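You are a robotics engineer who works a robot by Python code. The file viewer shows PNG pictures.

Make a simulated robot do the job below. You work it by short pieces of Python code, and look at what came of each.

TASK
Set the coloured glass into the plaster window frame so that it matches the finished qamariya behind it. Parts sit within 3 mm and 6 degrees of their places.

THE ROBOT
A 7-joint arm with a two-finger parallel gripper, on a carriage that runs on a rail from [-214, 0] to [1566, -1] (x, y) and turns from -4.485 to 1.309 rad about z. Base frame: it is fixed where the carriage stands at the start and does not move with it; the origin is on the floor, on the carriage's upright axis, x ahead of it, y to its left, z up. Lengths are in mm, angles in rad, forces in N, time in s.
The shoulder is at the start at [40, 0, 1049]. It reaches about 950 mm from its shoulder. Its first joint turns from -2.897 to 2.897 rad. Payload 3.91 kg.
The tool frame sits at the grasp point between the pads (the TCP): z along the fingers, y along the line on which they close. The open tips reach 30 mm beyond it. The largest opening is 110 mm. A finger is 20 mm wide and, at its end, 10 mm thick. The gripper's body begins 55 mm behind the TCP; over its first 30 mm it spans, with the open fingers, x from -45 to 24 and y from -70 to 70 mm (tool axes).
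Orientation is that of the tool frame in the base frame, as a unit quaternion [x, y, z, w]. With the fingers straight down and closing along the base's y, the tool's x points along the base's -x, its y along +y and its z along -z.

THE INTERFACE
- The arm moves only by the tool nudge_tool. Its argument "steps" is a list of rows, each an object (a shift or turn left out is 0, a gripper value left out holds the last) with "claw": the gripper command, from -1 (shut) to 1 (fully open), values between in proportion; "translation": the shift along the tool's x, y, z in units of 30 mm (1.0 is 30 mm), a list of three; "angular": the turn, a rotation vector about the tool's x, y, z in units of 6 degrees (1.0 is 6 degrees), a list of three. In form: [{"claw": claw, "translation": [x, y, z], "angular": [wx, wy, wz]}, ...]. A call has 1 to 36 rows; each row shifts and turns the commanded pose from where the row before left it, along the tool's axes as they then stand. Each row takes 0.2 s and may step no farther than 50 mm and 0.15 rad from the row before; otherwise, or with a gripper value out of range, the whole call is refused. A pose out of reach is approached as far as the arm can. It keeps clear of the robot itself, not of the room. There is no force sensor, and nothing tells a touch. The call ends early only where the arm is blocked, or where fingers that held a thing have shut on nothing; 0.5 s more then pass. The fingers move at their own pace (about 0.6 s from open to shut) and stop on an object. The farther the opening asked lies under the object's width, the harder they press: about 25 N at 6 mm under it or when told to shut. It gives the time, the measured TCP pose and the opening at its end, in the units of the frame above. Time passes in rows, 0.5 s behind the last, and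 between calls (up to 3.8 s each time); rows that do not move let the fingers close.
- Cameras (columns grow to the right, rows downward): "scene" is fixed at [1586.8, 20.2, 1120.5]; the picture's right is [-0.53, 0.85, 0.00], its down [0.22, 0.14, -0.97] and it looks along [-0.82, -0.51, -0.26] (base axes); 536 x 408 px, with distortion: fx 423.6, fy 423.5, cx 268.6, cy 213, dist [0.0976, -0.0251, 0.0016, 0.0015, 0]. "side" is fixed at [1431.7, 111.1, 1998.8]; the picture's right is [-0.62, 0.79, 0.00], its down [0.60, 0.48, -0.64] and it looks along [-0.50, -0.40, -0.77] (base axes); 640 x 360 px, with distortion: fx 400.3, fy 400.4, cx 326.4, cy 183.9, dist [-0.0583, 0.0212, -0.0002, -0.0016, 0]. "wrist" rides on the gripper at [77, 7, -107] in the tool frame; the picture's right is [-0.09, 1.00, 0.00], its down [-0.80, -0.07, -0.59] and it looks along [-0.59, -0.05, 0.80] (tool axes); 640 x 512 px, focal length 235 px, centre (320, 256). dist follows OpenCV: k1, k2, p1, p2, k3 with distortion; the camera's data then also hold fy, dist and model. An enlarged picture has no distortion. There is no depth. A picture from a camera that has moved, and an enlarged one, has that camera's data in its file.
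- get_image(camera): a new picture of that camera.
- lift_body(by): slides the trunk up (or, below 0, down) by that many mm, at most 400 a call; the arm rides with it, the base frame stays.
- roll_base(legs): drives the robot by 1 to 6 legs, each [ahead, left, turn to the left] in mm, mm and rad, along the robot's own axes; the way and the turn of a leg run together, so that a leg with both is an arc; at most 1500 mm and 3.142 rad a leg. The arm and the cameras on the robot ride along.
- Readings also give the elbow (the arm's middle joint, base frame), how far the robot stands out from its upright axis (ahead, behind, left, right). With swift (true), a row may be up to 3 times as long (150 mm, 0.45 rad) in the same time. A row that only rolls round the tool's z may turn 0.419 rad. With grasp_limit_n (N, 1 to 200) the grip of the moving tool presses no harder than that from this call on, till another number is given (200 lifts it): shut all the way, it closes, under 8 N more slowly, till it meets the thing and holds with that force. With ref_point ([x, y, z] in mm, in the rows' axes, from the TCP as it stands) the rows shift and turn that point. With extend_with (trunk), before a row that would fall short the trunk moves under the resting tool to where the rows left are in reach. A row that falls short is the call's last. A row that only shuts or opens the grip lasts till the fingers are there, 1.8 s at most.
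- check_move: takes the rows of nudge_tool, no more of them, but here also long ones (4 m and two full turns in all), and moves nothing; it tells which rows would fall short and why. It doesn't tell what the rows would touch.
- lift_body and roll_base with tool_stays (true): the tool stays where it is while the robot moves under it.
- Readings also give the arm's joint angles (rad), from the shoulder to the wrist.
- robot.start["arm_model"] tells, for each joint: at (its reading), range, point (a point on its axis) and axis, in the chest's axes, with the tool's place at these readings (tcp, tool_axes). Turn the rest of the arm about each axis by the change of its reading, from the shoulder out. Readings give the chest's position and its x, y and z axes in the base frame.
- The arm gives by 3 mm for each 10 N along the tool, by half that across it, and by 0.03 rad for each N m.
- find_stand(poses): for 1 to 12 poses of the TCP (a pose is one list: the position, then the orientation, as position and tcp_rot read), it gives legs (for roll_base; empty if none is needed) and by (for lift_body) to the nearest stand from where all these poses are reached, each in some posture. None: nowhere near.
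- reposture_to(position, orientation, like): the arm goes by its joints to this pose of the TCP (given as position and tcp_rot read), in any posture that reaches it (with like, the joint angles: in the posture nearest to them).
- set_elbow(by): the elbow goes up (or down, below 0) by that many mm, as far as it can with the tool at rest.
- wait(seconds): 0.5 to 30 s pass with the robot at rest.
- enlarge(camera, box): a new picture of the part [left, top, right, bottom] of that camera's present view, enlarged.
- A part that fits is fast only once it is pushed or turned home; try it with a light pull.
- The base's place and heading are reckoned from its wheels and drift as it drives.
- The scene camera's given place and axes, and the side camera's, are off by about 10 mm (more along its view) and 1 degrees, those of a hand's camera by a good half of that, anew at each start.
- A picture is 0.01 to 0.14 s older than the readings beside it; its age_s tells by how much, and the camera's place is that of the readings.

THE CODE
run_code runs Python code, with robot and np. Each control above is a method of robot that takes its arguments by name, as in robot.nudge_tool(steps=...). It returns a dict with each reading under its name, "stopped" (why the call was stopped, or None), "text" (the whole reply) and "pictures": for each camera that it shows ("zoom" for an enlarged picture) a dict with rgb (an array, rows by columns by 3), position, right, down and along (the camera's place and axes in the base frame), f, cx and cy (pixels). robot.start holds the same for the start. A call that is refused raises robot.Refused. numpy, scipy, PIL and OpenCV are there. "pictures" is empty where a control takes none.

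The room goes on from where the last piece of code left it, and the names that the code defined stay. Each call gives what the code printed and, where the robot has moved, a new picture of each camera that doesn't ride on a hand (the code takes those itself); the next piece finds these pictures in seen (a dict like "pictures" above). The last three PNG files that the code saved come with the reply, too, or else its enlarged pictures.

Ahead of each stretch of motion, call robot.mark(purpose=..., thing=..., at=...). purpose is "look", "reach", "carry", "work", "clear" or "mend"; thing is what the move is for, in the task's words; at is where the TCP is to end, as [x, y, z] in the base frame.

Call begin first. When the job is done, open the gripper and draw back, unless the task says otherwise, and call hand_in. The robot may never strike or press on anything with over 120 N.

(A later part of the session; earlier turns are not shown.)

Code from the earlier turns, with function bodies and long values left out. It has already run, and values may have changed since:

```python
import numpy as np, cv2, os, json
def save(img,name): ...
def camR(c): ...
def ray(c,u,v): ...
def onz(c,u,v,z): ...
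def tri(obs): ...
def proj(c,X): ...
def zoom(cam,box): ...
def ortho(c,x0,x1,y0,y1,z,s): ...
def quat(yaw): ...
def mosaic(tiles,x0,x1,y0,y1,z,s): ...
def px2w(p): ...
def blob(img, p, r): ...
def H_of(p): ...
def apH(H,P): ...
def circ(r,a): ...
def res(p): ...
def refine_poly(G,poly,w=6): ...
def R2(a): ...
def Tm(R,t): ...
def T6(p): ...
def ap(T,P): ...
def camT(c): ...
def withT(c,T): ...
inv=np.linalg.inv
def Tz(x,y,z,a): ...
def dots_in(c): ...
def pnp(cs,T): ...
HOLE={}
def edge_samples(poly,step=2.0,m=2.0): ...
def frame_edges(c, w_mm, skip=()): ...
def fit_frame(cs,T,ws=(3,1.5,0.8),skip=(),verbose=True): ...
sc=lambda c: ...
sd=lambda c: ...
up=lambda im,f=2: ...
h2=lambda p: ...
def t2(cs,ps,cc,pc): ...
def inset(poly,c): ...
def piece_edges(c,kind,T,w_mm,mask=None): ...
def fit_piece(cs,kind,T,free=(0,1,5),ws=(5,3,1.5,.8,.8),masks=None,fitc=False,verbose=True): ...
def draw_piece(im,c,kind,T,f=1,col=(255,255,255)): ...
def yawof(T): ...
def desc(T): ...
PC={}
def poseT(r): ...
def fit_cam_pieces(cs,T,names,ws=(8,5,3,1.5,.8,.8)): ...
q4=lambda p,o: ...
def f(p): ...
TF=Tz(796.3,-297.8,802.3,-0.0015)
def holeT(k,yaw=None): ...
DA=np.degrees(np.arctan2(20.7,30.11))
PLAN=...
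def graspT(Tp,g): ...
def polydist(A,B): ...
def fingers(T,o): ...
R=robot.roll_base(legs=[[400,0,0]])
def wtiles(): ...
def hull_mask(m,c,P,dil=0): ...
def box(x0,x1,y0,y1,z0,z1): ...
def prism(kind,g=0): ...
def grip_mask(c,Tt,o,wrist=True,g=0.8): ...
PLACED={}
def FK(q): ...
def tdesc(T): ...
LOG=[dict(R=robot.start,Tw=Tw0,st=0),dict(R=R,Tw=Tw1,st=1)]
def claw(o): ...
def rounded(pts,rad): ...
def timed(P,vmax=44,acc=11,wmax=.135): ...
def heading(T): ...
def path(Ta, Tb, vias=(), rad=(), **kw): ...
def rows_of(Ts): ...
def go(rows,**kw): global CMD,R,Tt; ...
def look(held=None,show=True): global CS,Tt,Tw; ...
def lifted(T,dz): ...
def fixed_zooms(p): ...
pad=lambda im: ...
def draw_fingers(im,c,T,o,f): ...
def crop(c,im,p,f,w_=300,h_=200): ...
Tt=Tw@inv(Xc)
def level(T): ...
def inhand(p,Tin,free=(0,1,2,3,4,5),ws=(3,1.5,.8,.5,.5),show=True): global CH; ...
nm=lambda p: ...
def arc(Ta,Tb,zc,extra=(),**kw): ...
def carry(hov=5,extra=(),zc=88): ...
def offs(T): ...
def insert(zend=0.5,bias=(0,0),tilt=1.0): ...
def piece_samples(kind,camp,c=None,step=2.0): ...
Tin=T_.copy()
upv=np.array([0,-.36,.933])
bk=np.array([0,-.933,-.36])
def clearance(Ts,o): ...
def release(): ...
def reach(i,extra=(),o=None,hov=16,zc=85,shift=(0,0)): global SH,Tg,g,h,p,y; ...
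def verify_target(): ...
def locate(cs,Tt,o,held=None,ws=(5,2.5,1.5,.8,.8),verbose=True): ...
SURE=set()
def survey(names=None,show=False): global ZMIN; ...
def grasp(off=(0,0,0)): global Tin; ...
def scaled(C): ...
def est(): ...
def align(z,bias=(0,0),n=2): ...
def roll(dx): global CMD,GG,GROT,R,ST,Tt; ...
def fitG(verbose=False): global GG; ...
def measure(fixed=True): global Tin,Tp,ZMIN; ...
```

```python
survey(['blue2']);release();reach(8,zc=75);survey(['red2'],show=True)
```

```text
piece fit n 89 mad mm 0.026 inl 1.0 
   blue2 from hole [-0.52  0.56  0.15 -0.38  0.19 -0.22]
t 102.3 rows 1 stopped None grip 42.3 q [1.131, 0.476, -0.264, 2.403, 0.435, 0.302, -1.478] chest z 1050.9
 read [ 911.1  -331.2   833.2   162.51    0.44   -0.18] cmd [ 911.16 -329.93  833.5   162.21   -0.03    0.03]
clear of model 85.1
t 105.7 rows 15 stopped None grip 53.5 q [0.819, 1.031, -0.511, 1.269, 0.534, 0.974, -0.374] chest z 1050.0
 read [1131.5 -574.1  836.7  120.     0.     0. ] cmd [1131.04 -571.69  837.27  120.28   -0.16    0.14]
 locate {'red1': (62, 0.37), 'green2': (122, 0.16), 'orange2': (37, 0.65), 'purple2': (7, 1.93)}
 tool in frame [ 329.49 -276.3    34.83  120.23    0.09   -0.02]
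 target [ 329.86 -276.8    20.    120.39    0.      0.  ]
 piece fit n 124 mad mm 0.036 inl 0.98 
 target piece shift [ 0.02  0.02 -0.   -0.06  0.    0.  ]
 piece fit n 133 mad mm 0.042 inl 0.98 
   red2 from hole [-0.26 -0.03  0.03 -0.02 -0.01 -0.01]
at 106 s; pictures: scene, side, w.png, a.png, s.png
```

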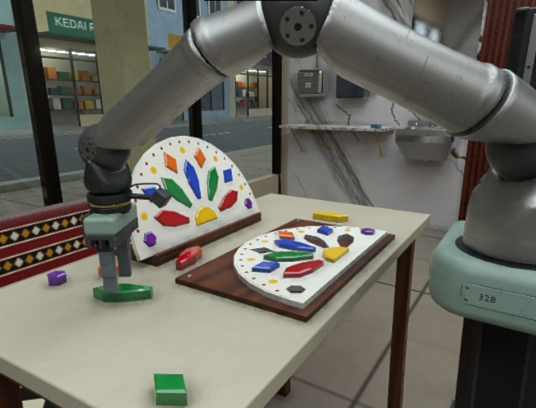

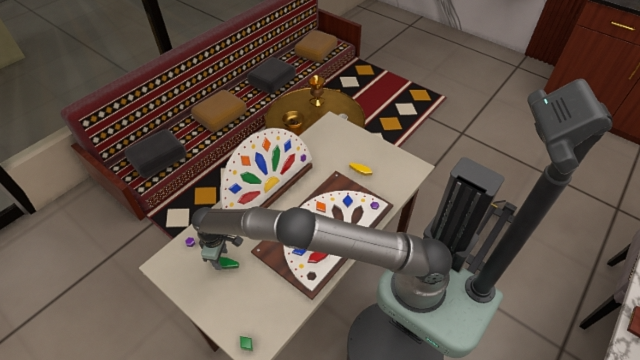

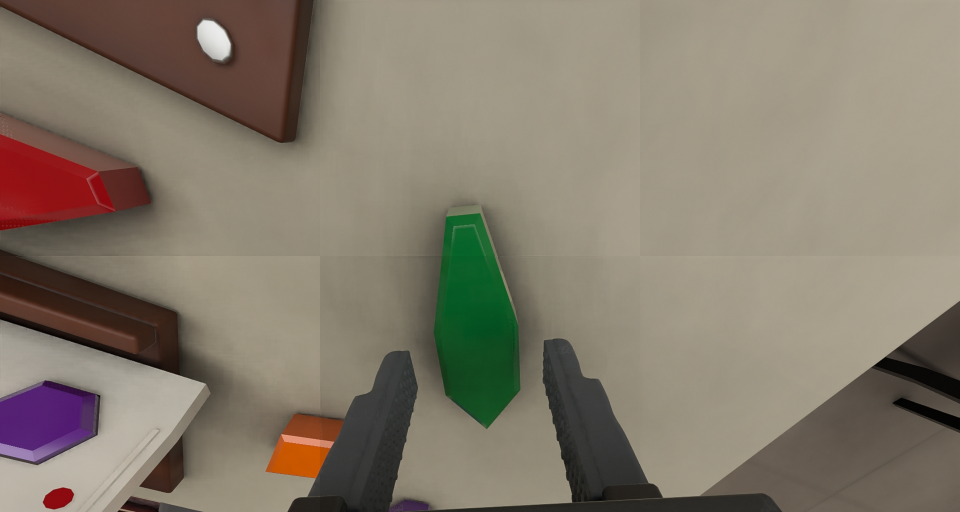

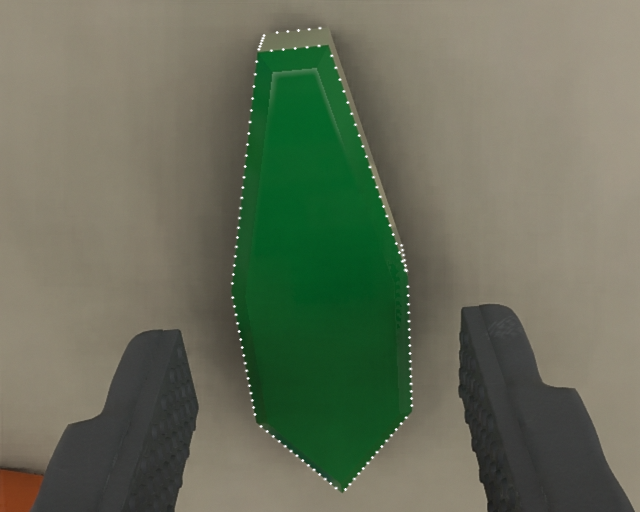

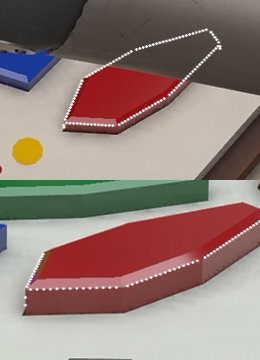

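```python
grasp(off=(0,0,.3));LOG.pop();carry(hov=4,zc=85);measure()
```

```text
t 107.5 rows 5 stopped None grip 35.7 q [0.824, 1.054, -0.499, 1.265, 0.539, 0.953, -0.382] chest z 1050.0
 read [1132.8  -573.3   821.8   120.67    0.14   -0.21] cmd [1131.05 -571.72  821.63  120.29   -0.16    0.14]
 locate {'red1': (41, 0.21), 'orange2': (69, 0.39)}
 tool in frame [ 330.92 -275.81   20.    120.71    0.14   -0.15]
 piece fit n 94 mad mm 0.073 inl 0.99 
 in hand [   0.3     0.14  -42.   -179.75    0.14   -0.15]
t 111.5 rows 18 stopped None grip 35.3 q [1.213, 0.66, -0.757, 2.192, 0.841, 0.609, -0.393] chest z 1050.0
 read [ 731.7  -392.3   846.9    53.75   -0.1    -0.31] cmd [ 730.73 -388.19  849.07   53.65    0.21    0.05]
 locate {'frame': (167, 0.13), 'blueP': (104, 0.44), 'green1': (74, 0.45), 'purple1': (35, 0.46), 'orange1': (24, 0.55), 'blue1': (5, 0.41), 'red1': (22, 0.58)}
 tool in frame [-69.55 -95.76  44.92  53.89  -0.02  -0.21]
 piece fit n 96 mad mm 0.015 inl 0.98 
 in hand [   0.54    0.17  -41.43 -179.73    0.3    -0.26]
 piece-hole (wrist) [-0.46 -0.65 13.49  0.16  0.31 -0.05] 0.16 arm residual [-0.61 -0.74 -0.86]
 piece fit n 166 mad mm 0.073 inl 0.96 
 piece-hole (fixed) [-0.6  -0.48 13.36  0.1   0.31 -0.05] 0.15
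at 112 s; pictures: scene, side, a.png, w.png, b.png
```

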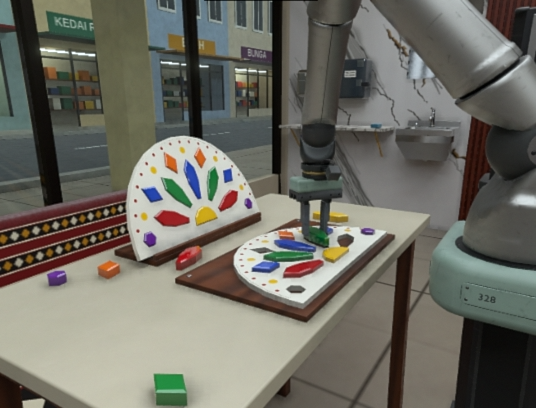

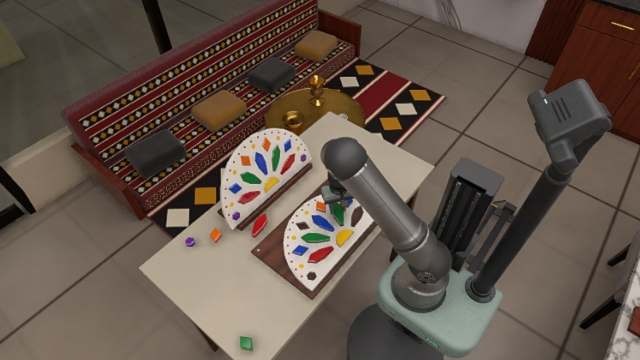

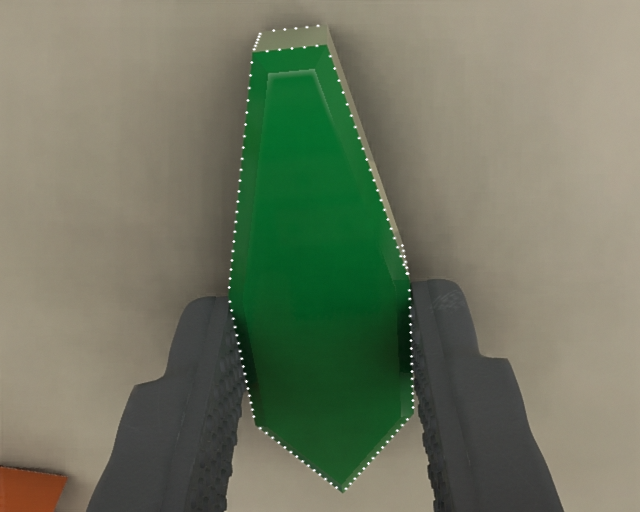

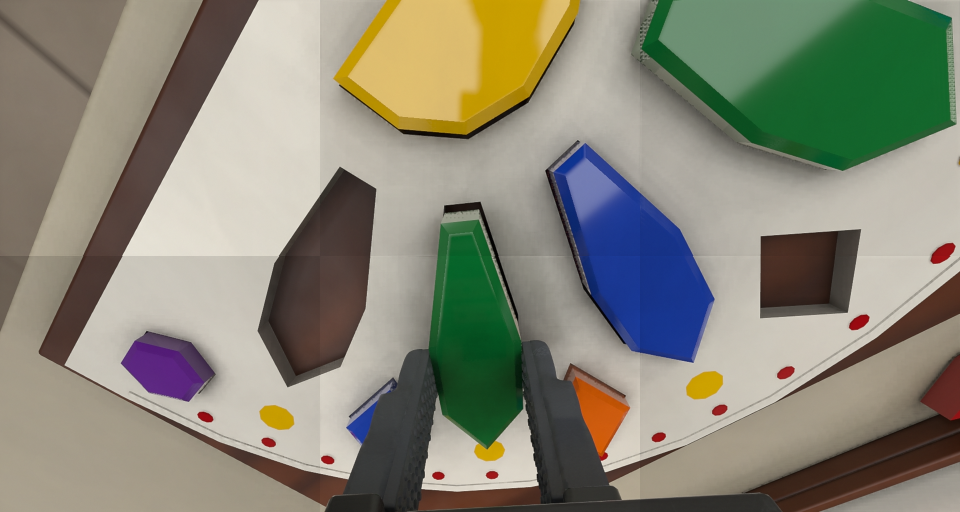

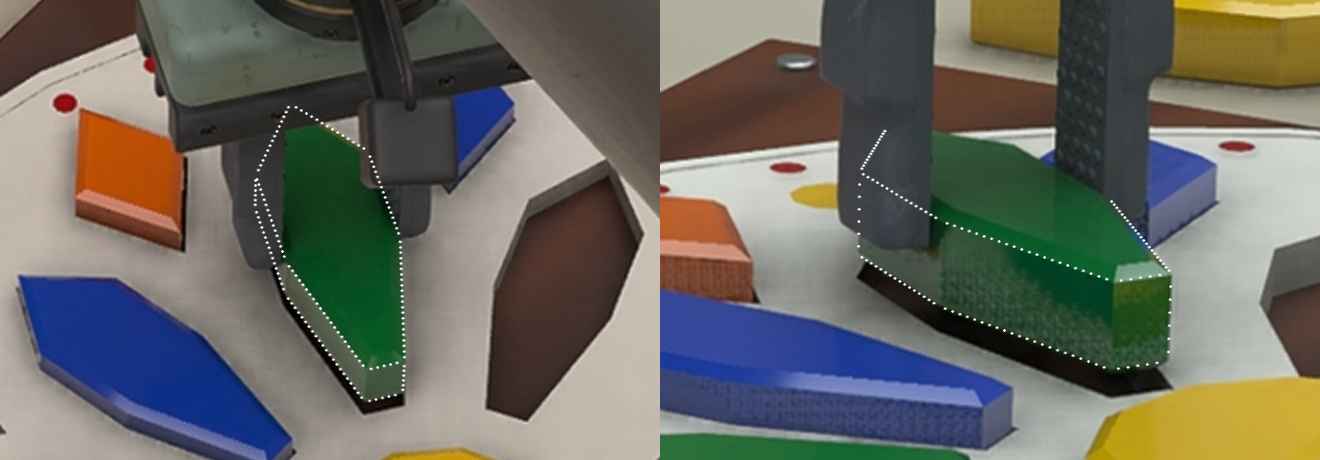

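```python
insert(zend=0.0,bias=(-.35,-.45),tilt=0);measure()
cs=fixed_zooms(np.array([165,-315,-10]))
save(np.vstack([up(cs[0]['rgb'])[:,104:1176],up(cs[1]['rgb'])]),'a.png')
```

```text
t 113.1 rows 6 stopped None grip 35.3 q [1.239, 0.682, -0.721, 2.196, 0.876, 0.579, -0.421] chest z 1050.0
 read [ 733.2  -389.6   833.4    53.75   -0.1    -0.31] cmd [ 730.76 -388.    835.51   53.49    0.21    0.05]
 locate {'frame': (166, 0.16), 'blueP': (104, 0.37), 'green1': (50, 0.57), 'purple1': (35, 0.49), 'orange1': (23, 0.54), 'blue1': (4, 0.44), 'red1': (9, 0.79)}
 tool in frame [-68.19 -94.62  31.56  53.89  -0.01  -0.21]
 piece fit n 81 mad mm 0.068 inl 0.94 
 in hand [   0.56    0.21  -41.43 -179.7     0.3    -0.26]
 piece-hole (wrist) [ 0.87  0.53  0.13  0.2   0.31 -0.05] -0.2 arm residual [ 0.61  0.24 -0.6 ]
 piece fit n 80 mad mm 0.097 inl 0.85 
 piece-hole (fixed) [ 0.47  0.68 -0.36  0.07  0.31 -0.05] -0.07
at 113 s; pictures: scene, side, w.png, b.png, a.png
```

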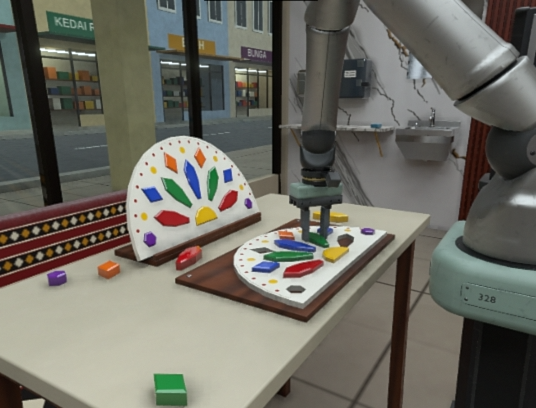

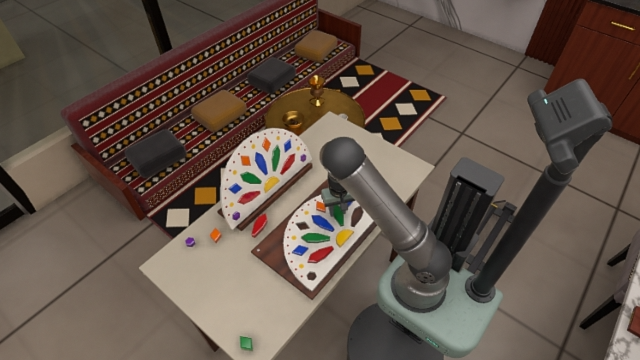

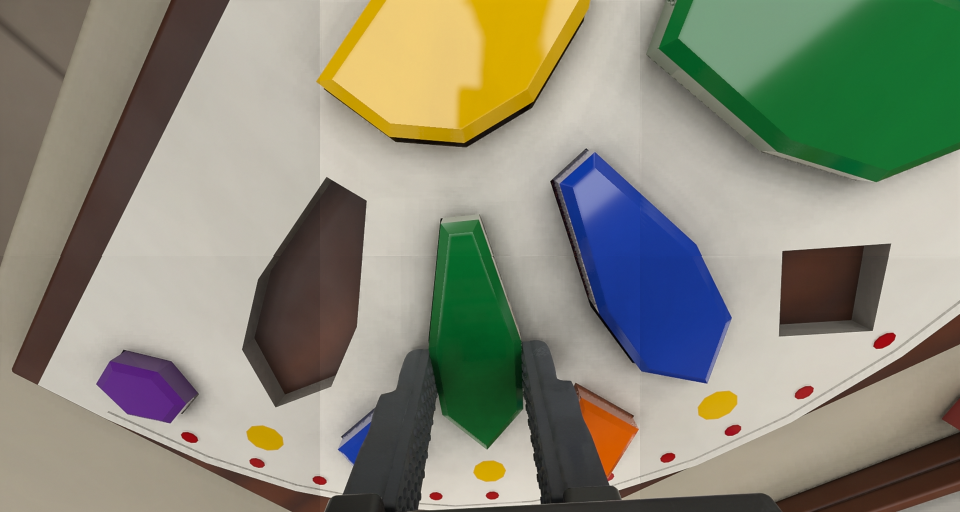

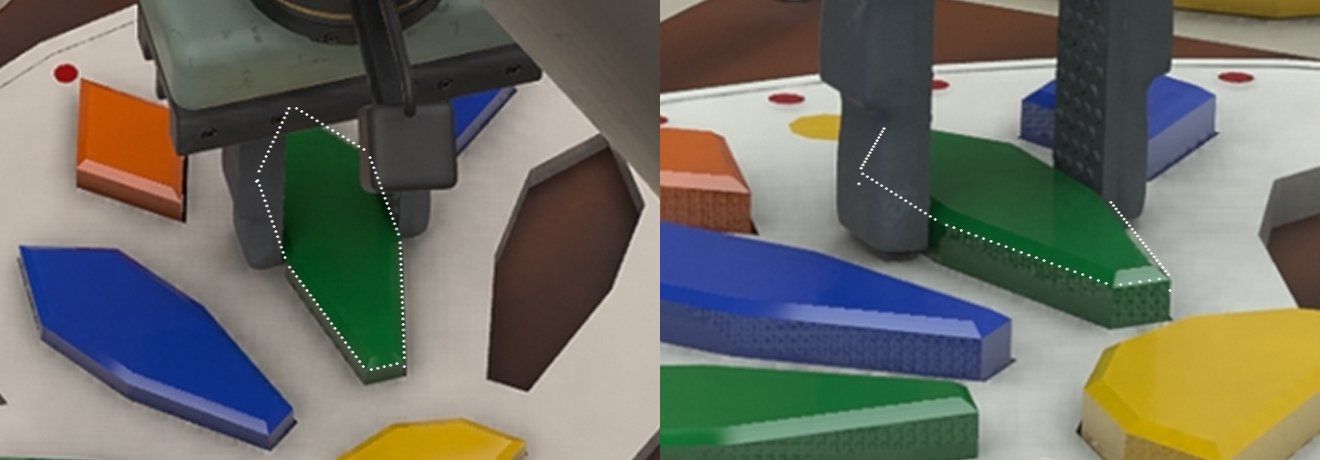

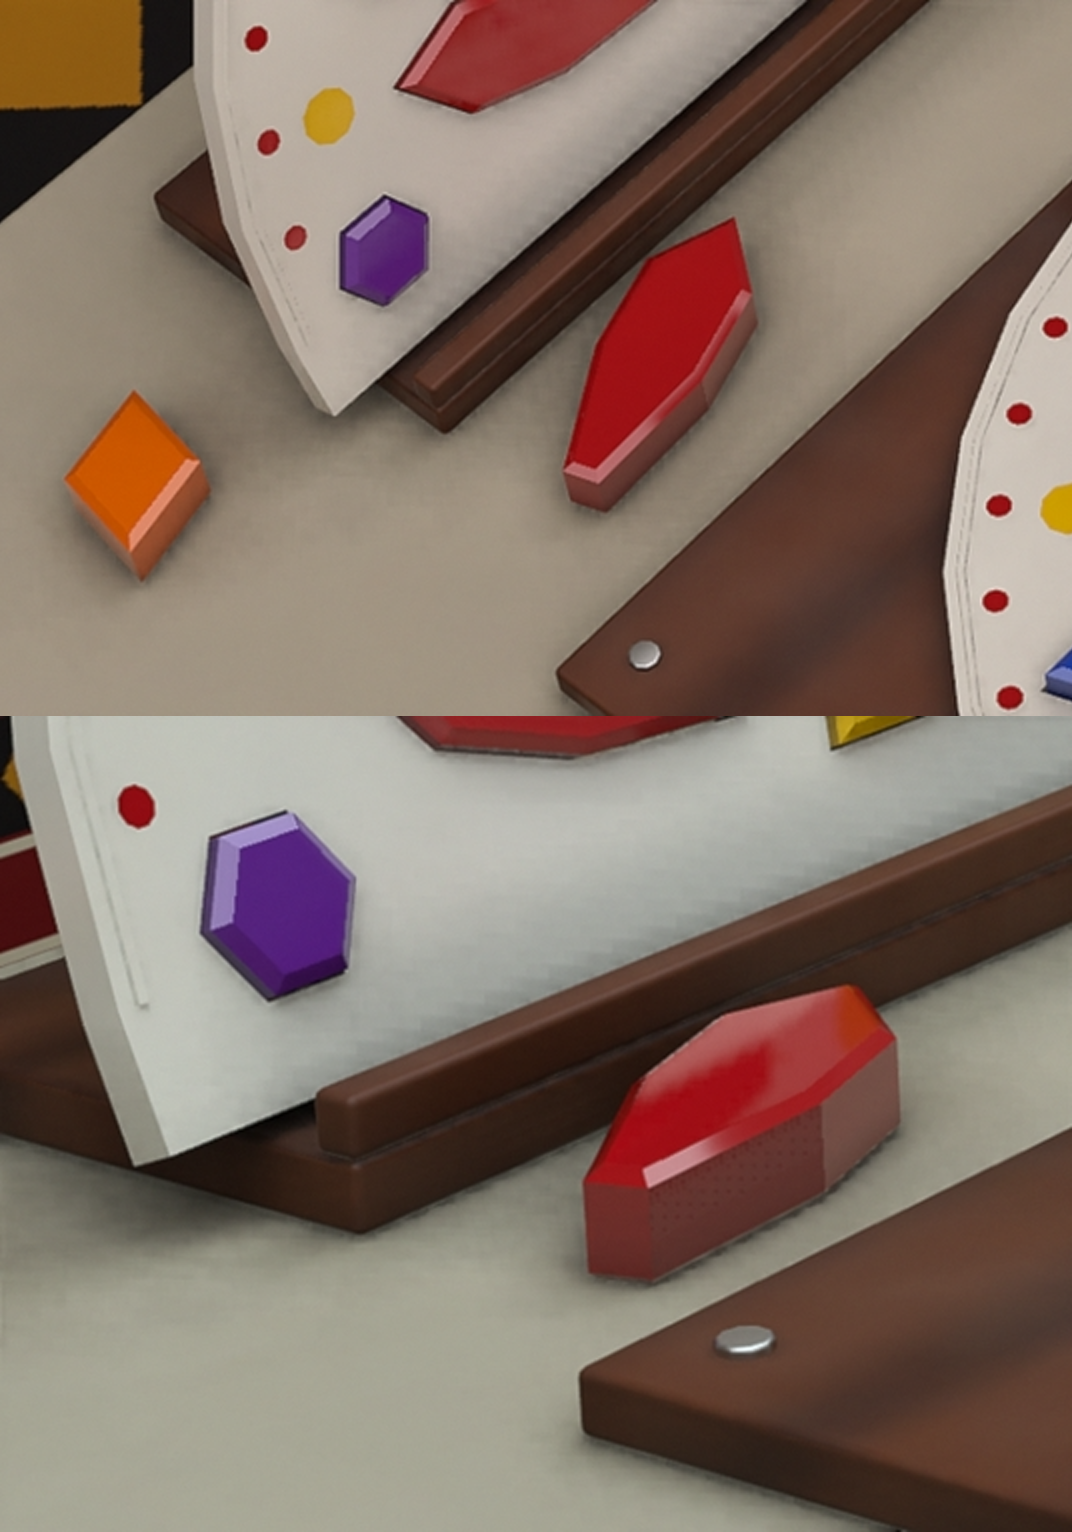

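```python
S_=lambda u,v:(cs[0],*h2((u+104,v)));C_=lambda u,v:(cs[1],*h2((u,v-716)))
print('base bottom',onz(*S_(447,432),-21.5),onz(*S_(928,0),-21.5),onz(*C_(358,1233),-21.5),onz(*C_(1071,920),-21.5))
print('ledge foot',onz(*S_(438,406),-10),onz(*C_(354,1158),-10),onz(*C_(1071,855),-10),tri([S_(432,390),C_(352,1100)]))
print('model corner',tri([S_(335,416),C_(170,1157)]),tri([S_(320,408),C_(134,1165)]))
for sh in (0,-3,-4):
    for o in (42,43,44,46):
        print(sh,o,min(f[:,1].min() for f in fingers(graspT(PC['red1']@Tz(sh,0,0,0),180),o)).round(1))
```

```text
base bottom [ 197.26 -324.15  -21.5 ] [ -16.16 -324.    -21.5 ] [ 197.21 -325.62  -21.5 ] [   2.14 -325.24  -21.5 ]
ledge foot [ 196.54 -326.14  -10.  ] [ 192.92 -329.91  -10.  ] [  -3.87 -329.55  -10.  ] (array([ 198.6 , -323.19,    3.91]), [0.07680536433515815, 0.07680536433496613])
model corner (array([ 220.8 , -343.58,   -3.27]), [0.20786388634764869, 0.20786388634758426]) (array([ 221.02, -351.62,   -6.38]), [0.8122270254476174, 0.8122270254474078])
0 42 -321.4
0 43 -321.8
0 44 -322.3
0 46 -323.3
-3 42 -320.4
-3 43 -320.9
-3 44 -321.4
-3 46 -322.3
-4 42 -320.1
-4 43 -320.6
-4 44 -321.1
-4 46 -322.0
at 113 s; pictures: none, as the robot has not moved
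```

```python
release();reach(9,o=44,hov=20,zc=78,shift=(-3.5,-.8));survey(['green2']);print([f[:,1].min() for f in fingers(Tt,R['gripper_width'])],fitG())
```

```text
t 113.7 rows 1 stopped None grip 42.4 q [1.239, 0.682, -0.721, 2.196, 0.876, 0.579, -0.421] chest z 1050.0
 read [ 733.2  -389.7   833.3    53.75    0.     -0.26] cmd [ 730.76 -388.    835.51   53.49    0.21    0.05]
clear of model 21.2
t 116.8 rows 14 stopped None grip 42.4 q [0.867, 1.049, -0.867, 1.517, 0.894, 1.011, 0.848] chest z 1049.8
 read [ 940.5  -581.    841.6    17.72    0.1     0.13] cmd [ 938.36 -581.51  842.35   17.52    0.21    0.12]
 locate {'blue2': (20, 0.36), 'red1': (104, 0.35), 'orange2': (56, 0.31), 'frame': (68, 0.19), 'green1': (77, 0.17), 'blueP': (49, 0.22)}
 tool in frame [ 138.74 -284.65   39.64   17.92    0.08    0.23]
 target [ 138.15 -286.96   20.     17.64    0.      0.  ]
 piece fit n 121 mad mm 0.024 inl 1.0 
 target piece shift [-0.2  -0.15 -0.    0.08  0.    0.  ]
 piece fit n 136 mad mm 0.039 inl 0.9 
   green2 from hole [ 0.85  0.05 -0.16  0.29  0.09  0.61]
[np.float64(-317.3177971081334), np.float64(-267.4610662060772)] [ 0.52  2.13 -0.31  0.18  0.14  0.27]
at 117 s; pictures: scene, side, w.png, a.png
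```

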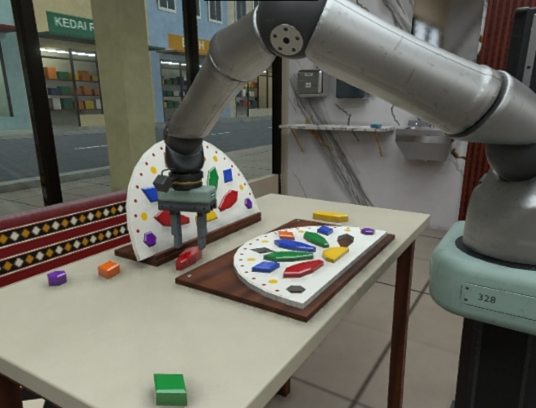

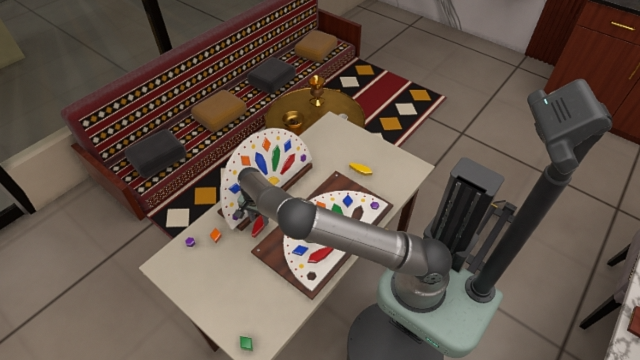

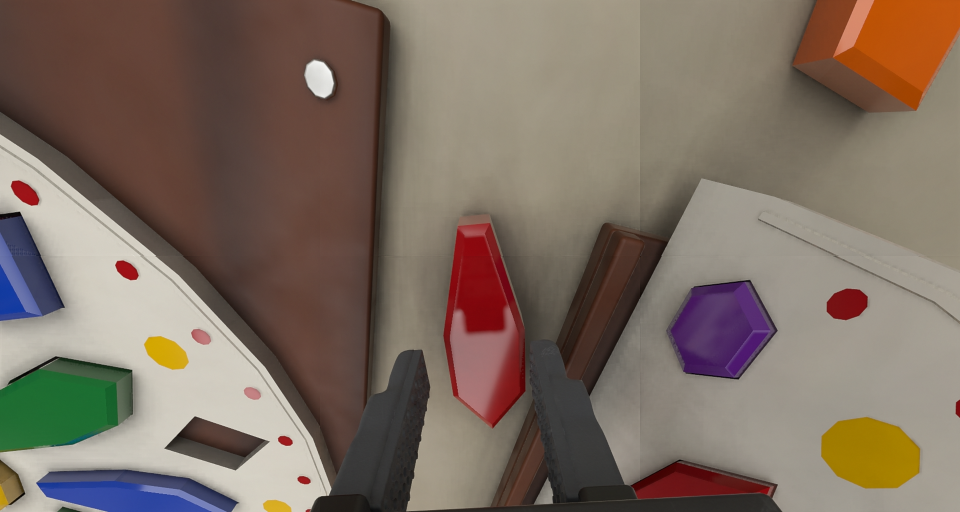

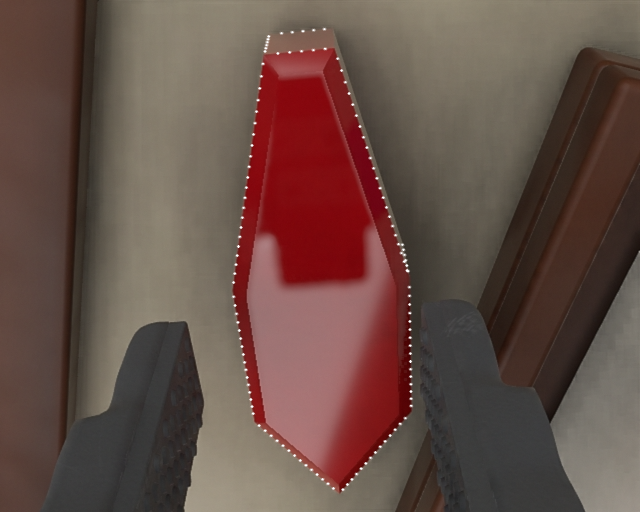

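```python
grasp(off=(0,-1.7,0));carry(hov=4,zc=85);measure()
```

```text
t 118.8 rows 6 stopped None grip 35.7 q [0.876, 1.094, -0.862, 1.499, 0.93, 0.997, 0.833] chest z 1050.9
 read [ 938.8  -585.1   820.3    17.72    0.1     0.13] cmd [ 938.2  -583.38  822.3    17.51    0.21    0.11]
 locate {'orange2': (35, 0.53), 'frame': (66, 0.11), 'green1': (45, 0.22)}
 tool in frame [ 137.87 -288.08   19.6    17.94    0.14    0.23]
 piece fit n 88 mad mm 0.074 inl 0.84 
 in hand [ -3.22   0.04 -41.61 179.87   0.14   0.23]
t 122.3 rows 16 stopped None grip 35.4 q [1.22, 0.665, -0.897, 2.328, 1.0, 0.607, -0.086] chest z 1050.8
 read [ 693.6  -331.2   846.3    18.19   -0.02    0.11] cmd [ 691.49 -328.23  849.21   17.99    0.35    0.33]
 locate {'green2': (102, 0.24), 'blueP': (95, 0.33), 'blue1': (20, 0.35), 'orange1': (59, 0.36)}
 tool in frame [-108.09  -35.18   44.2    18.53    0.07    0.15]
 piece fit n 88 mad mm 0.013 inl 0.99 
 in hand [ -3.01   0.02 -40.91 179.77   0.15   0.38]
 piece-hole (wrist) [ 0.24  0.12 13.29  0.3   0.08  0.23] 0.36 arm residual [-0.02  0.18 -1.22]
 piece fit n 163 mad mm 0.049 inl 0.92 
 piece-hole (fixed) [-0.1  -0.   13.11  0.26  0.08  0.23] 0.5
at 122 s; pictures: scene, side, a.png, w.png, b.png
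```

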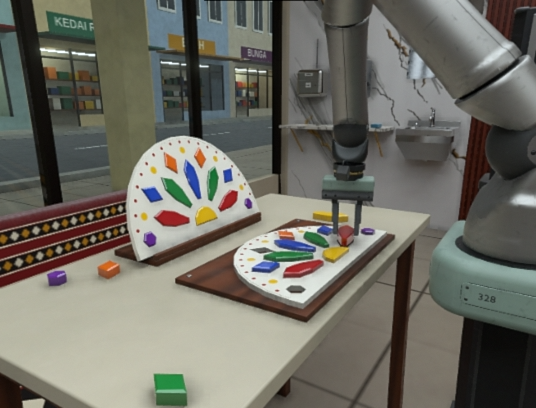

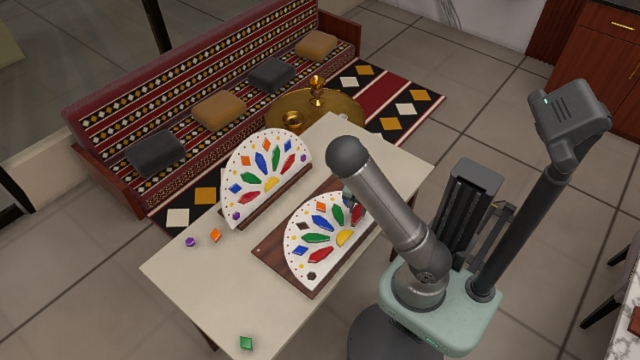

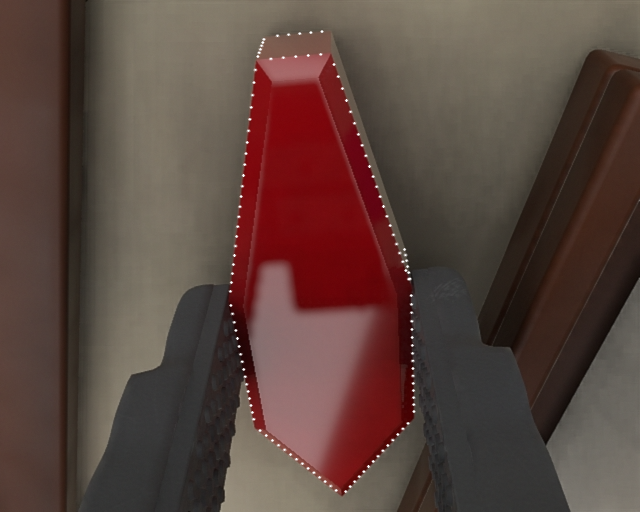

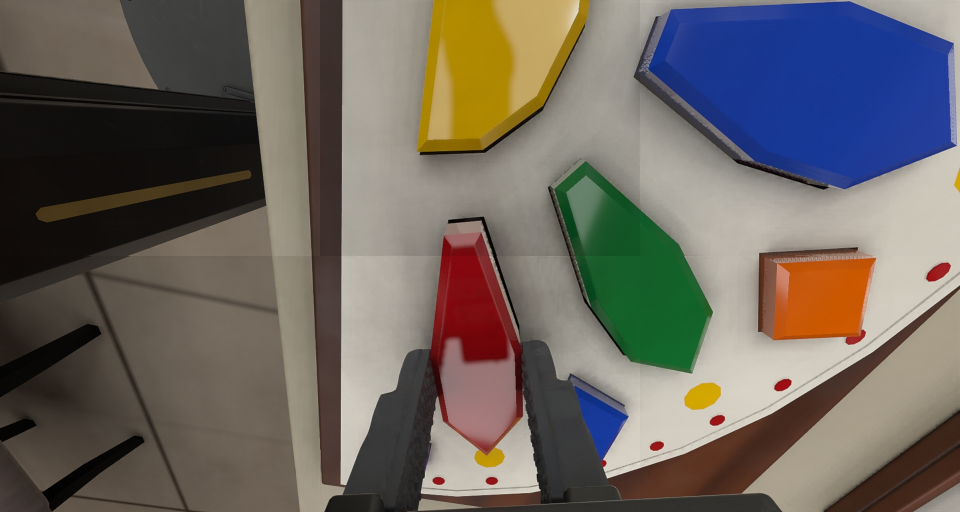

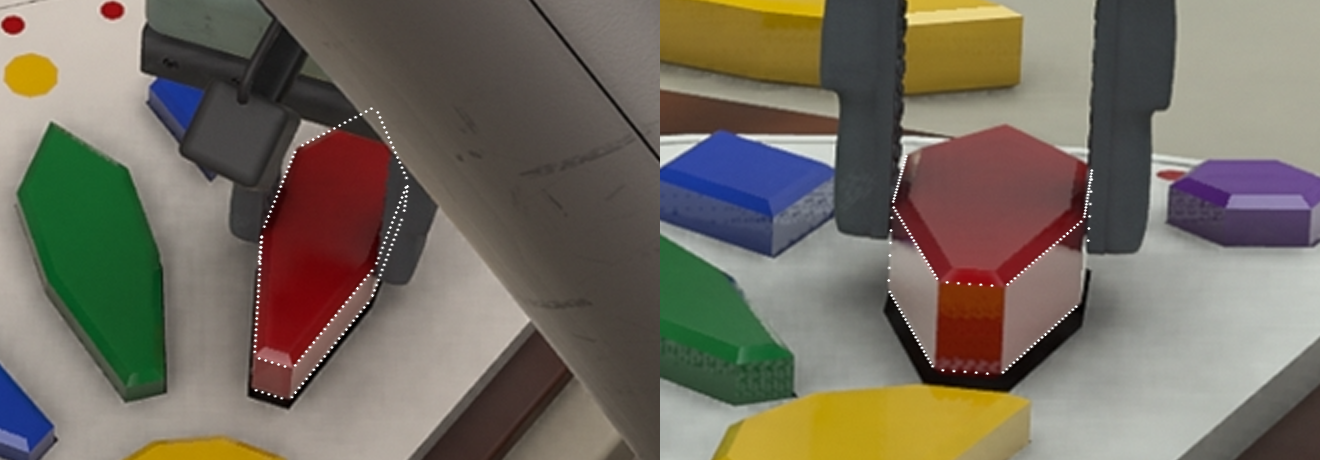

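```python
insert(zend=0.3,bias=(-.1,-.2),tilt=0);measure()
```

```text
t 123.8 rows 6 stopped None grip 35.4 q [1.253, 0.689, -0.855, 2.327, 1.047, 0.586, -0.113] chest z 1050.7
 read [ 693.3  -331.2   832.     17.72    0.11    0.02] cmd [ 691.07 -328.55  836.15   17.69    0.35    0.33]
 locate {'green2': (105, 0.17), 'blueP': (51, 0.22), 'blue1': (21, 0.43), 'orange1': (64, 0.42)}
 tool in frame [-108.3   -35.72   31.34   17.98    0.08    0.12]
 piece fit n 79 mad mm 0.04 inl 0.95 
 in hand [ -2.96   0.06 -40.91 179.83   0.14   0.38]
 piece-hole (wrist) [ 0.06 -0.36  0.43 -0.19  0.06  0.26] 0.25 arm residual [ 0.13 -0.02 -0.95]
 piece fit n 79 mad mm 0.054 inl 0.99 
 piece-hole (fixed) [-0.19 -0.51  0.58 -0.31  0.06  0.26] 0.14
at 124 s; pictures: scene, side, w.png, b.png
```

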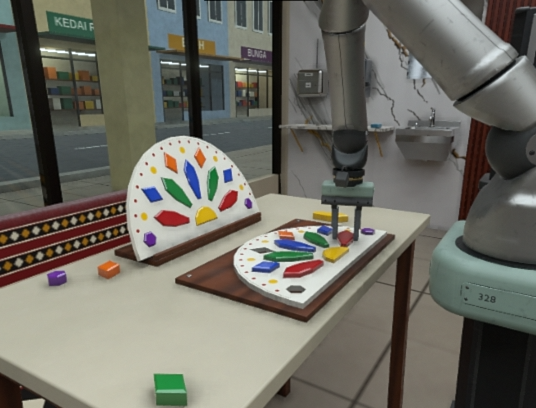

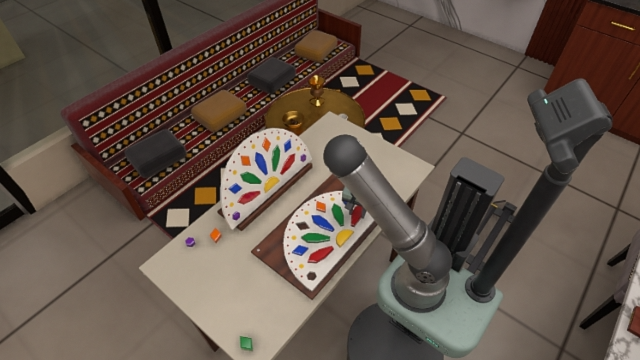

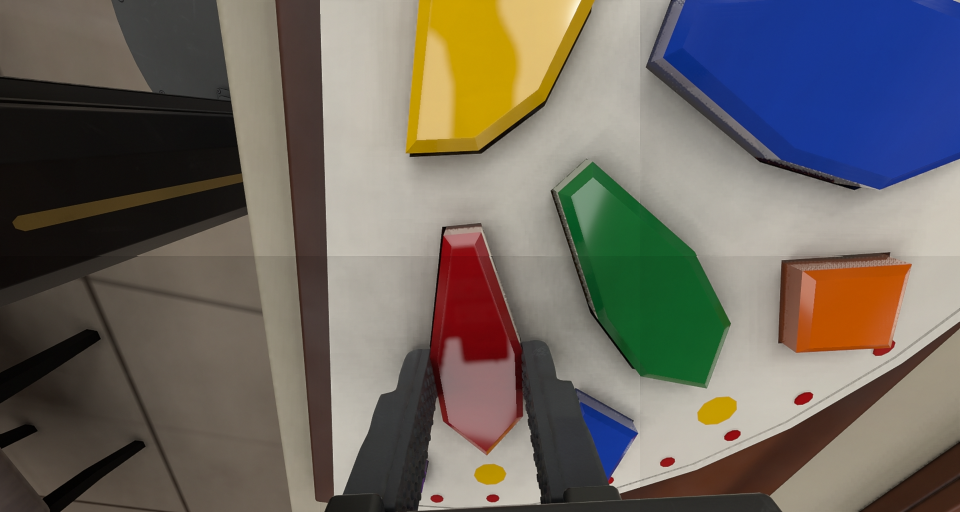

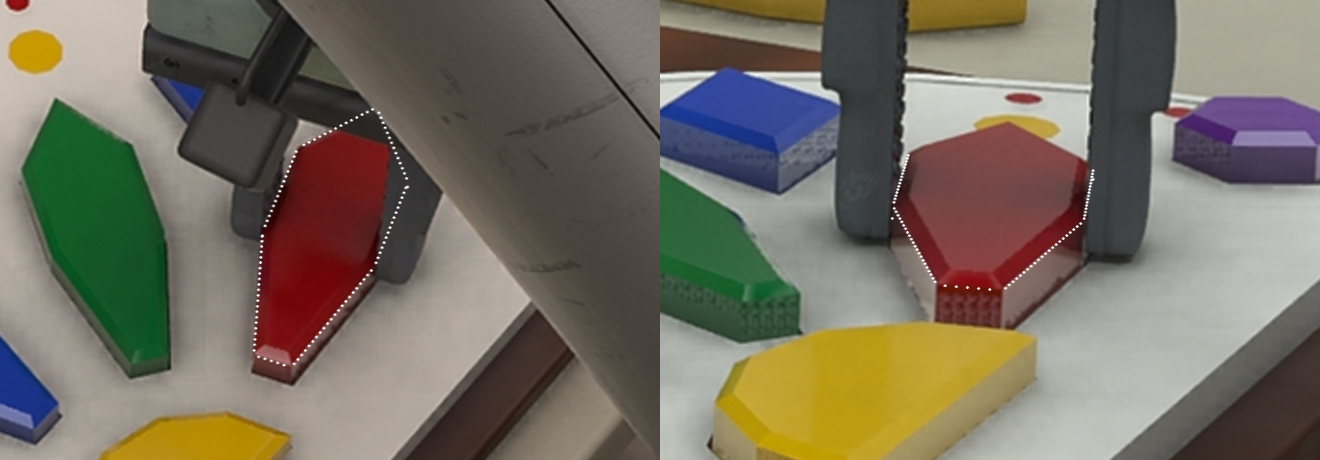

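```python
mc=np.array([.5,-353.5,20.5])
MOD=np.array([mc+r_*np.cos(a_)*np.array([1,0,0])+r_*np.sin(a_)*upv+t_*bk for r_ in np.arange(221,0,-8) for a_ in np.linspace(-.12,np.pi+.12,200) for t_ in (-1,5,11)])
release()
A_=est();go(rows_of(path(A_,lifted(level(A_),52),acc=12)))
robot.mark(purpose='reach',thing='orange glass diamond',at=(TF@graspT(PC['orange2'],0))[:3,3].tolist())
roll(235);survey(['red1','orange2','purple2'],show=True)
sh=2.5*np.array([np.cos(np.radians(-DA)),np.sin(np.radians(-DA))])
B_=graspT(PC['orange2']@Tz(*sh,0,0),-DA)
print(clearance([B_],51),clearance([lifted(B_,16)],51))
```

```text
t 124.3 rows 1 stopped None grip 42.8 q [1.255, 0.689, -0.855, 2.327, 1.047, 0.586, -0.113] chest z 1050.7
 read [ 693.2  -331.1   832.     17.72    0.      0.  ] cmd [ 691.07 -328.55  836.15   17.69    0.35    0.33]
t 125.8 rows 5 stopped None grip 42.8 q [1.119, 0.592, -1.03, 2.321, 0.859, 0.682, 0.037] chest z 1050.7
 read [ 692.4  -330.6   885.8    17.72    0.      0.  ] cmd [ 691.31 -328.59  888.41   17.69    0.23    0.12]
clock: 127.7
position: [923.0, -330.2, 885.5]
tcp_rot: [0.988, 0.154, 0.0, 0.0]
gripper_width: 42.8
joint angles: [1.121, 0.593, -1.028, 2.321, 0.859, 0.681, 0.037]
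elbow: [1146.5, -220.1, 1355.8]
trunk travel left (down, up): [-495.0, 95.0]
robot x, y, heading: [1035.2, -3.5, 0.003]
stands out: [743.0, 1458.0, 220.0, 390.0]
chest position: [1033.8, -0.6, 1051.2]
chest axes: [[1.0, 0.0, 0.0], [0.0, 1.0, 0.0], [0.0, 0.0, 1.0]]
 locate {'frame': (76, 0.07), 'green1': (60, 0.14), 'blueP': (48, 0.36), 'blue2': (53, 0.23), 'red2': (89, 0.15), 'green2': (24, 0.19)}
 tool in frame [119.81 -34.7   83.52  17.89   0.12   0.13]
cmd by old map [121.02 -34.69  85.01  17.85   0.    -0.  ]
 piece fit n 195 mad mm 0.061 inl 0.89 
   red1 from hole [-0.1  -0.34 -0.16 -0.38  0.07  0.44]
 piece fit n 181 mad mm 0.045 inl 0.94 
   orange2 moved [ 0.05  0.07  0.1  -0.14 -0.    0.05]
 piece fit n 129 mad mm 0.077 inl 0.79 
   purple2 moved [ 0.08  0.35  0.21 -0.21  0.18  0.16]
10.9 16.7
at 128 s; pictures: scene, side, w.png, s.png
```

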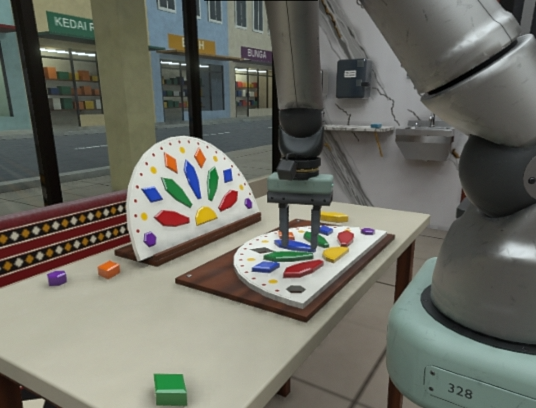

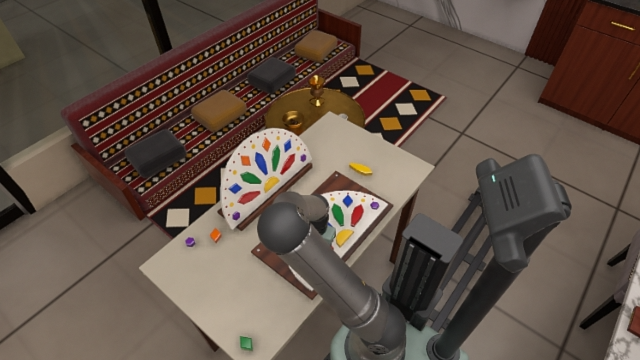

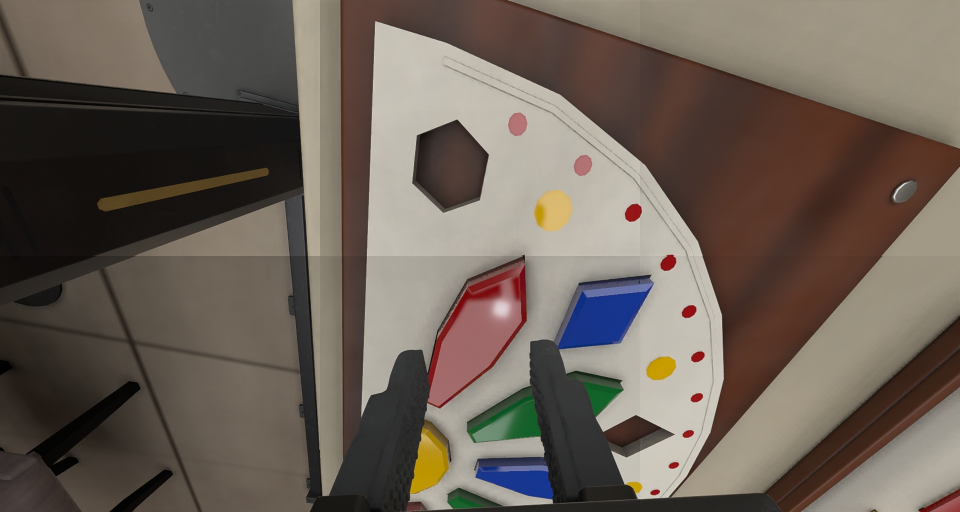

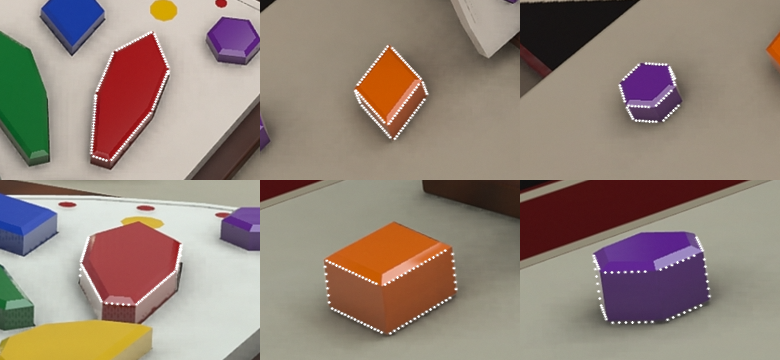

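```python
p,h,g,y=PLAN[10];Tg=graspT(PC[p]@Tz(*sh,0,0),g);A_=est()
Ts=path(A_,lifted(Tg,16),vias=[(285,-270,A_[2,3],.8),(Tg[0,3]+2,Tg[1,3],A_[2,3],1)],rad=[(120,50),(45,32)]);rows=rows_of(Ts);rows[1]['claw']=claw(49)
print(clearance(Ts,49),robot.check_move(steps=rows)['text'])
Th=graspT(holeT(h,y)@Tz(*sh,0,0),g);print(min(polydist(fg,HOLE[k]) for fg in fingers(Th,40) for k in PLACED.values()))
assert clearance(Ts,49)>12
go(rows);look();print(tdesc(Tg));verify_target();print(fitG())
c=sc(zoom('scene',[70,170,190,290]));save(up(c['rgb']),'b.png')
```

```text
16.7 every row is in reach
7.750603140221313
t 131.0 rows 15 stopped None grip 48.5 q [1.182, 1.225, -0.859, 1.079, 0.878, 1.185, 0.923] chest z 1050.7
 read [1074.   -673.    836.4    13.21   -0.04    0.34] cmd [1074.84 -671.95  839.     13.31    0.22    0.09]
 locate {'purple2': (56, 0.23), 'orange2': (92, 0.25)}
 tool in frame [ 272.3  -376.06   33.76   13.5    -0.04    0.37]
[ 273.52 -376.36   20.     13.46    0.      0.  ]
 piece fit n 92 mad mm 0.059 inl 1.0 
 target piece shift [-0.03 -0.03 -0.   -0.2   0.    0.  ]
[-0.66  0.17 -1.05  0.3   0.02  0.05]
at 131 s; pictures: scene, side, w.png, a.png, b.png
```

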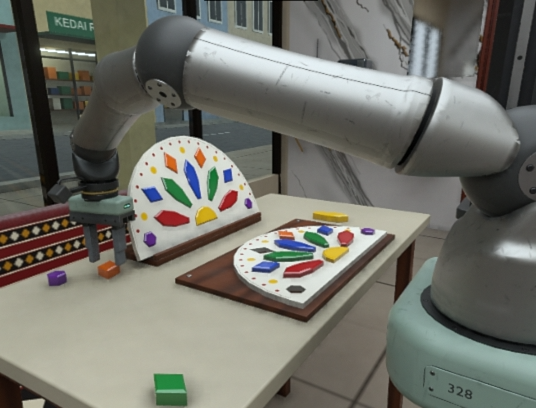

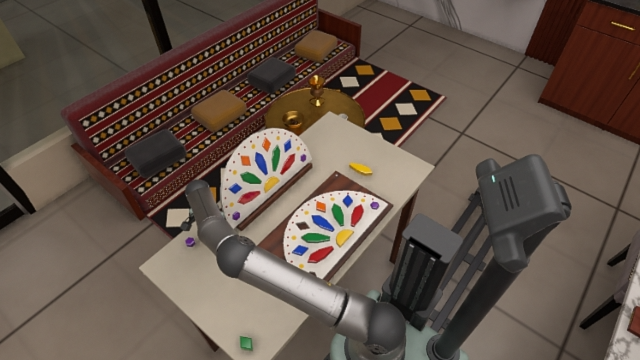

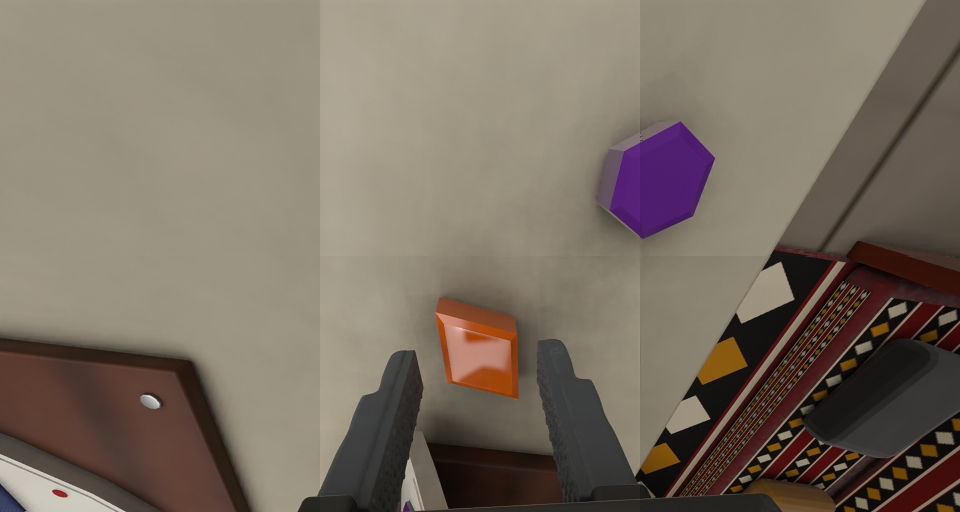

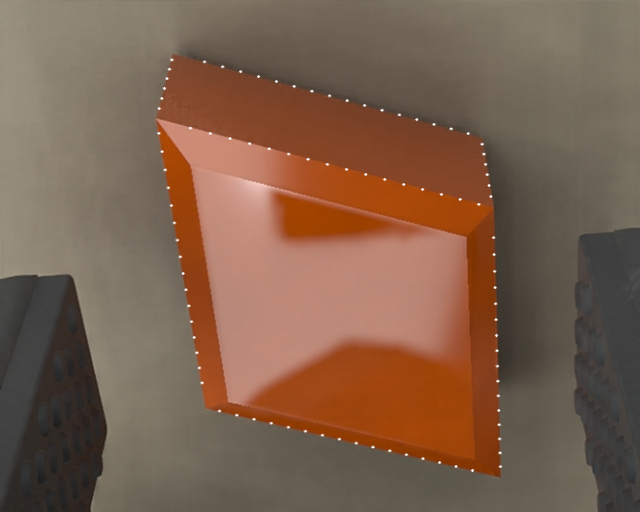

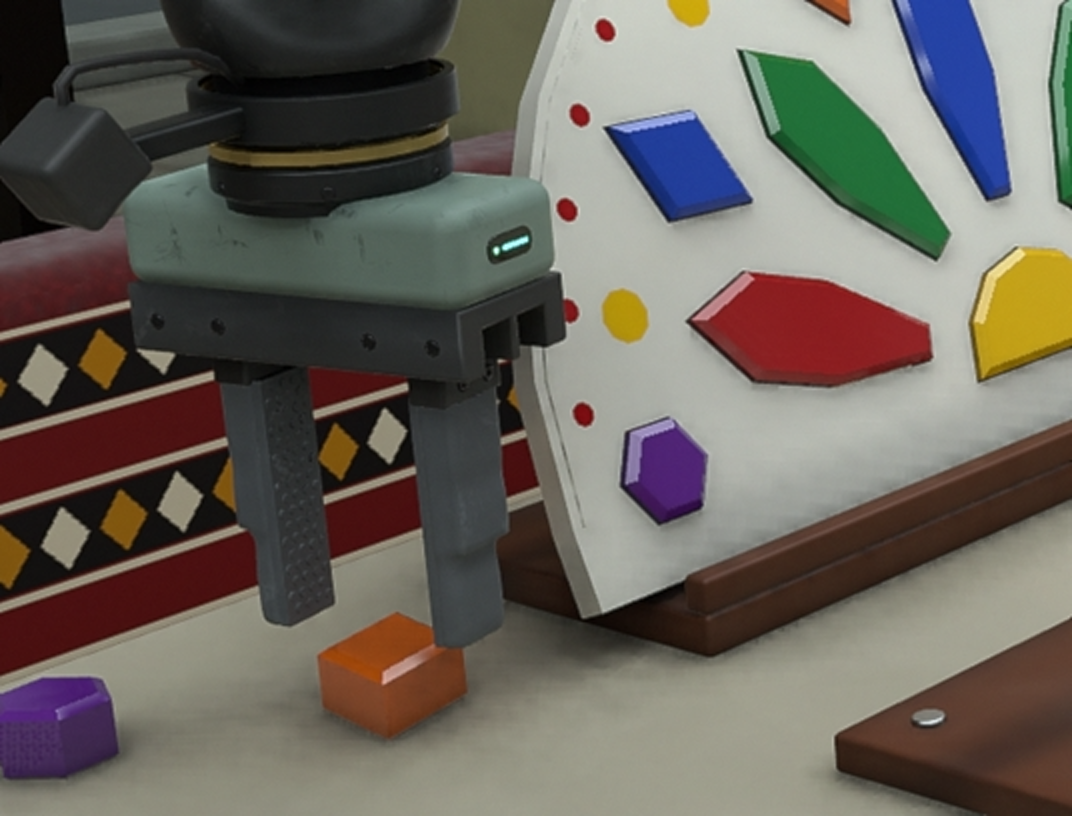

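```python
grasp(off=(.6,0,.7));LOG.pop()
ex=[(262,-275,85,.2)];cl=clearance(arc(est(),lifted(holeT(h,y),14)@inv(Tin),85,ex),40);print(cl);assert cl>9
carry(hov=4.5,zc=85,extra=ex);measure()
```

```text
t 133.0 rows 5 stopped None grip 31.9 q [1.176, 1.257, -0.873, 1.072, 0.909, 1.176, 0.916] chest z 1051.9
 read [1076.2  -675.    821.     13.21   -0.04    0.34] cmd [1075.95 -672.08  824.81   13.32    0.22    0.02]
 locate {'purple2': (53, 0.09)}
 tool in frame [ 274.22 -376.78   20.22   13.37    0.02    0.37]
 piece fit n 61 mad mm 0.051 inl 1.0 
 in hand [ -3.02   0.02 -42.22  34.24   0.2   -0.31]
11.6
t 137.1 rows 16 stopped None grip 31.9 q [1.494, 0.796, -0.698, 1.866, 0.724, 0.749, -0.738] chest z 1051.7
 read [ 853.1  -452.5   848.4    73.42    0.16    0.55] cmd [ 854.11 -450.08  851.67   73.62    0.11    0.57]
 locate {'green1': (104, 0.5), 'blueP': (97, 0.21), 'green2': (91, 0.14), 'red1': (9, 0.42), 'blue2': (62, 0.94), 'yellowP': (37, 0.2), 'orange1': (40, 0.19), 'blue1': (48, 0.24), 'frame': (17, 0.27)}
 tool in frame [  52.25 -156.48   47.13   73.68    0.14    0.57]
 piece fit n 61 mad mm 0.014 inl 1.0 
 in hand [ -3.09   0.03 -42.1   34.34   0.38   0.01]
 piece-hole (wrist) [-0.68 -0.57 15.04  0.03  0.17  0.56] -0.11 arm residual [-0.34 -0.33  0.26]
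 piece fit n 46 mad mm 0.086 inl 0.91 
 piece-hole (fixed) [ 2.12  1.2  16.2  -0.3   0.17  0.56] -1.62
at 137 s; pictures: scene, side, a.png, w.png, b.png
```

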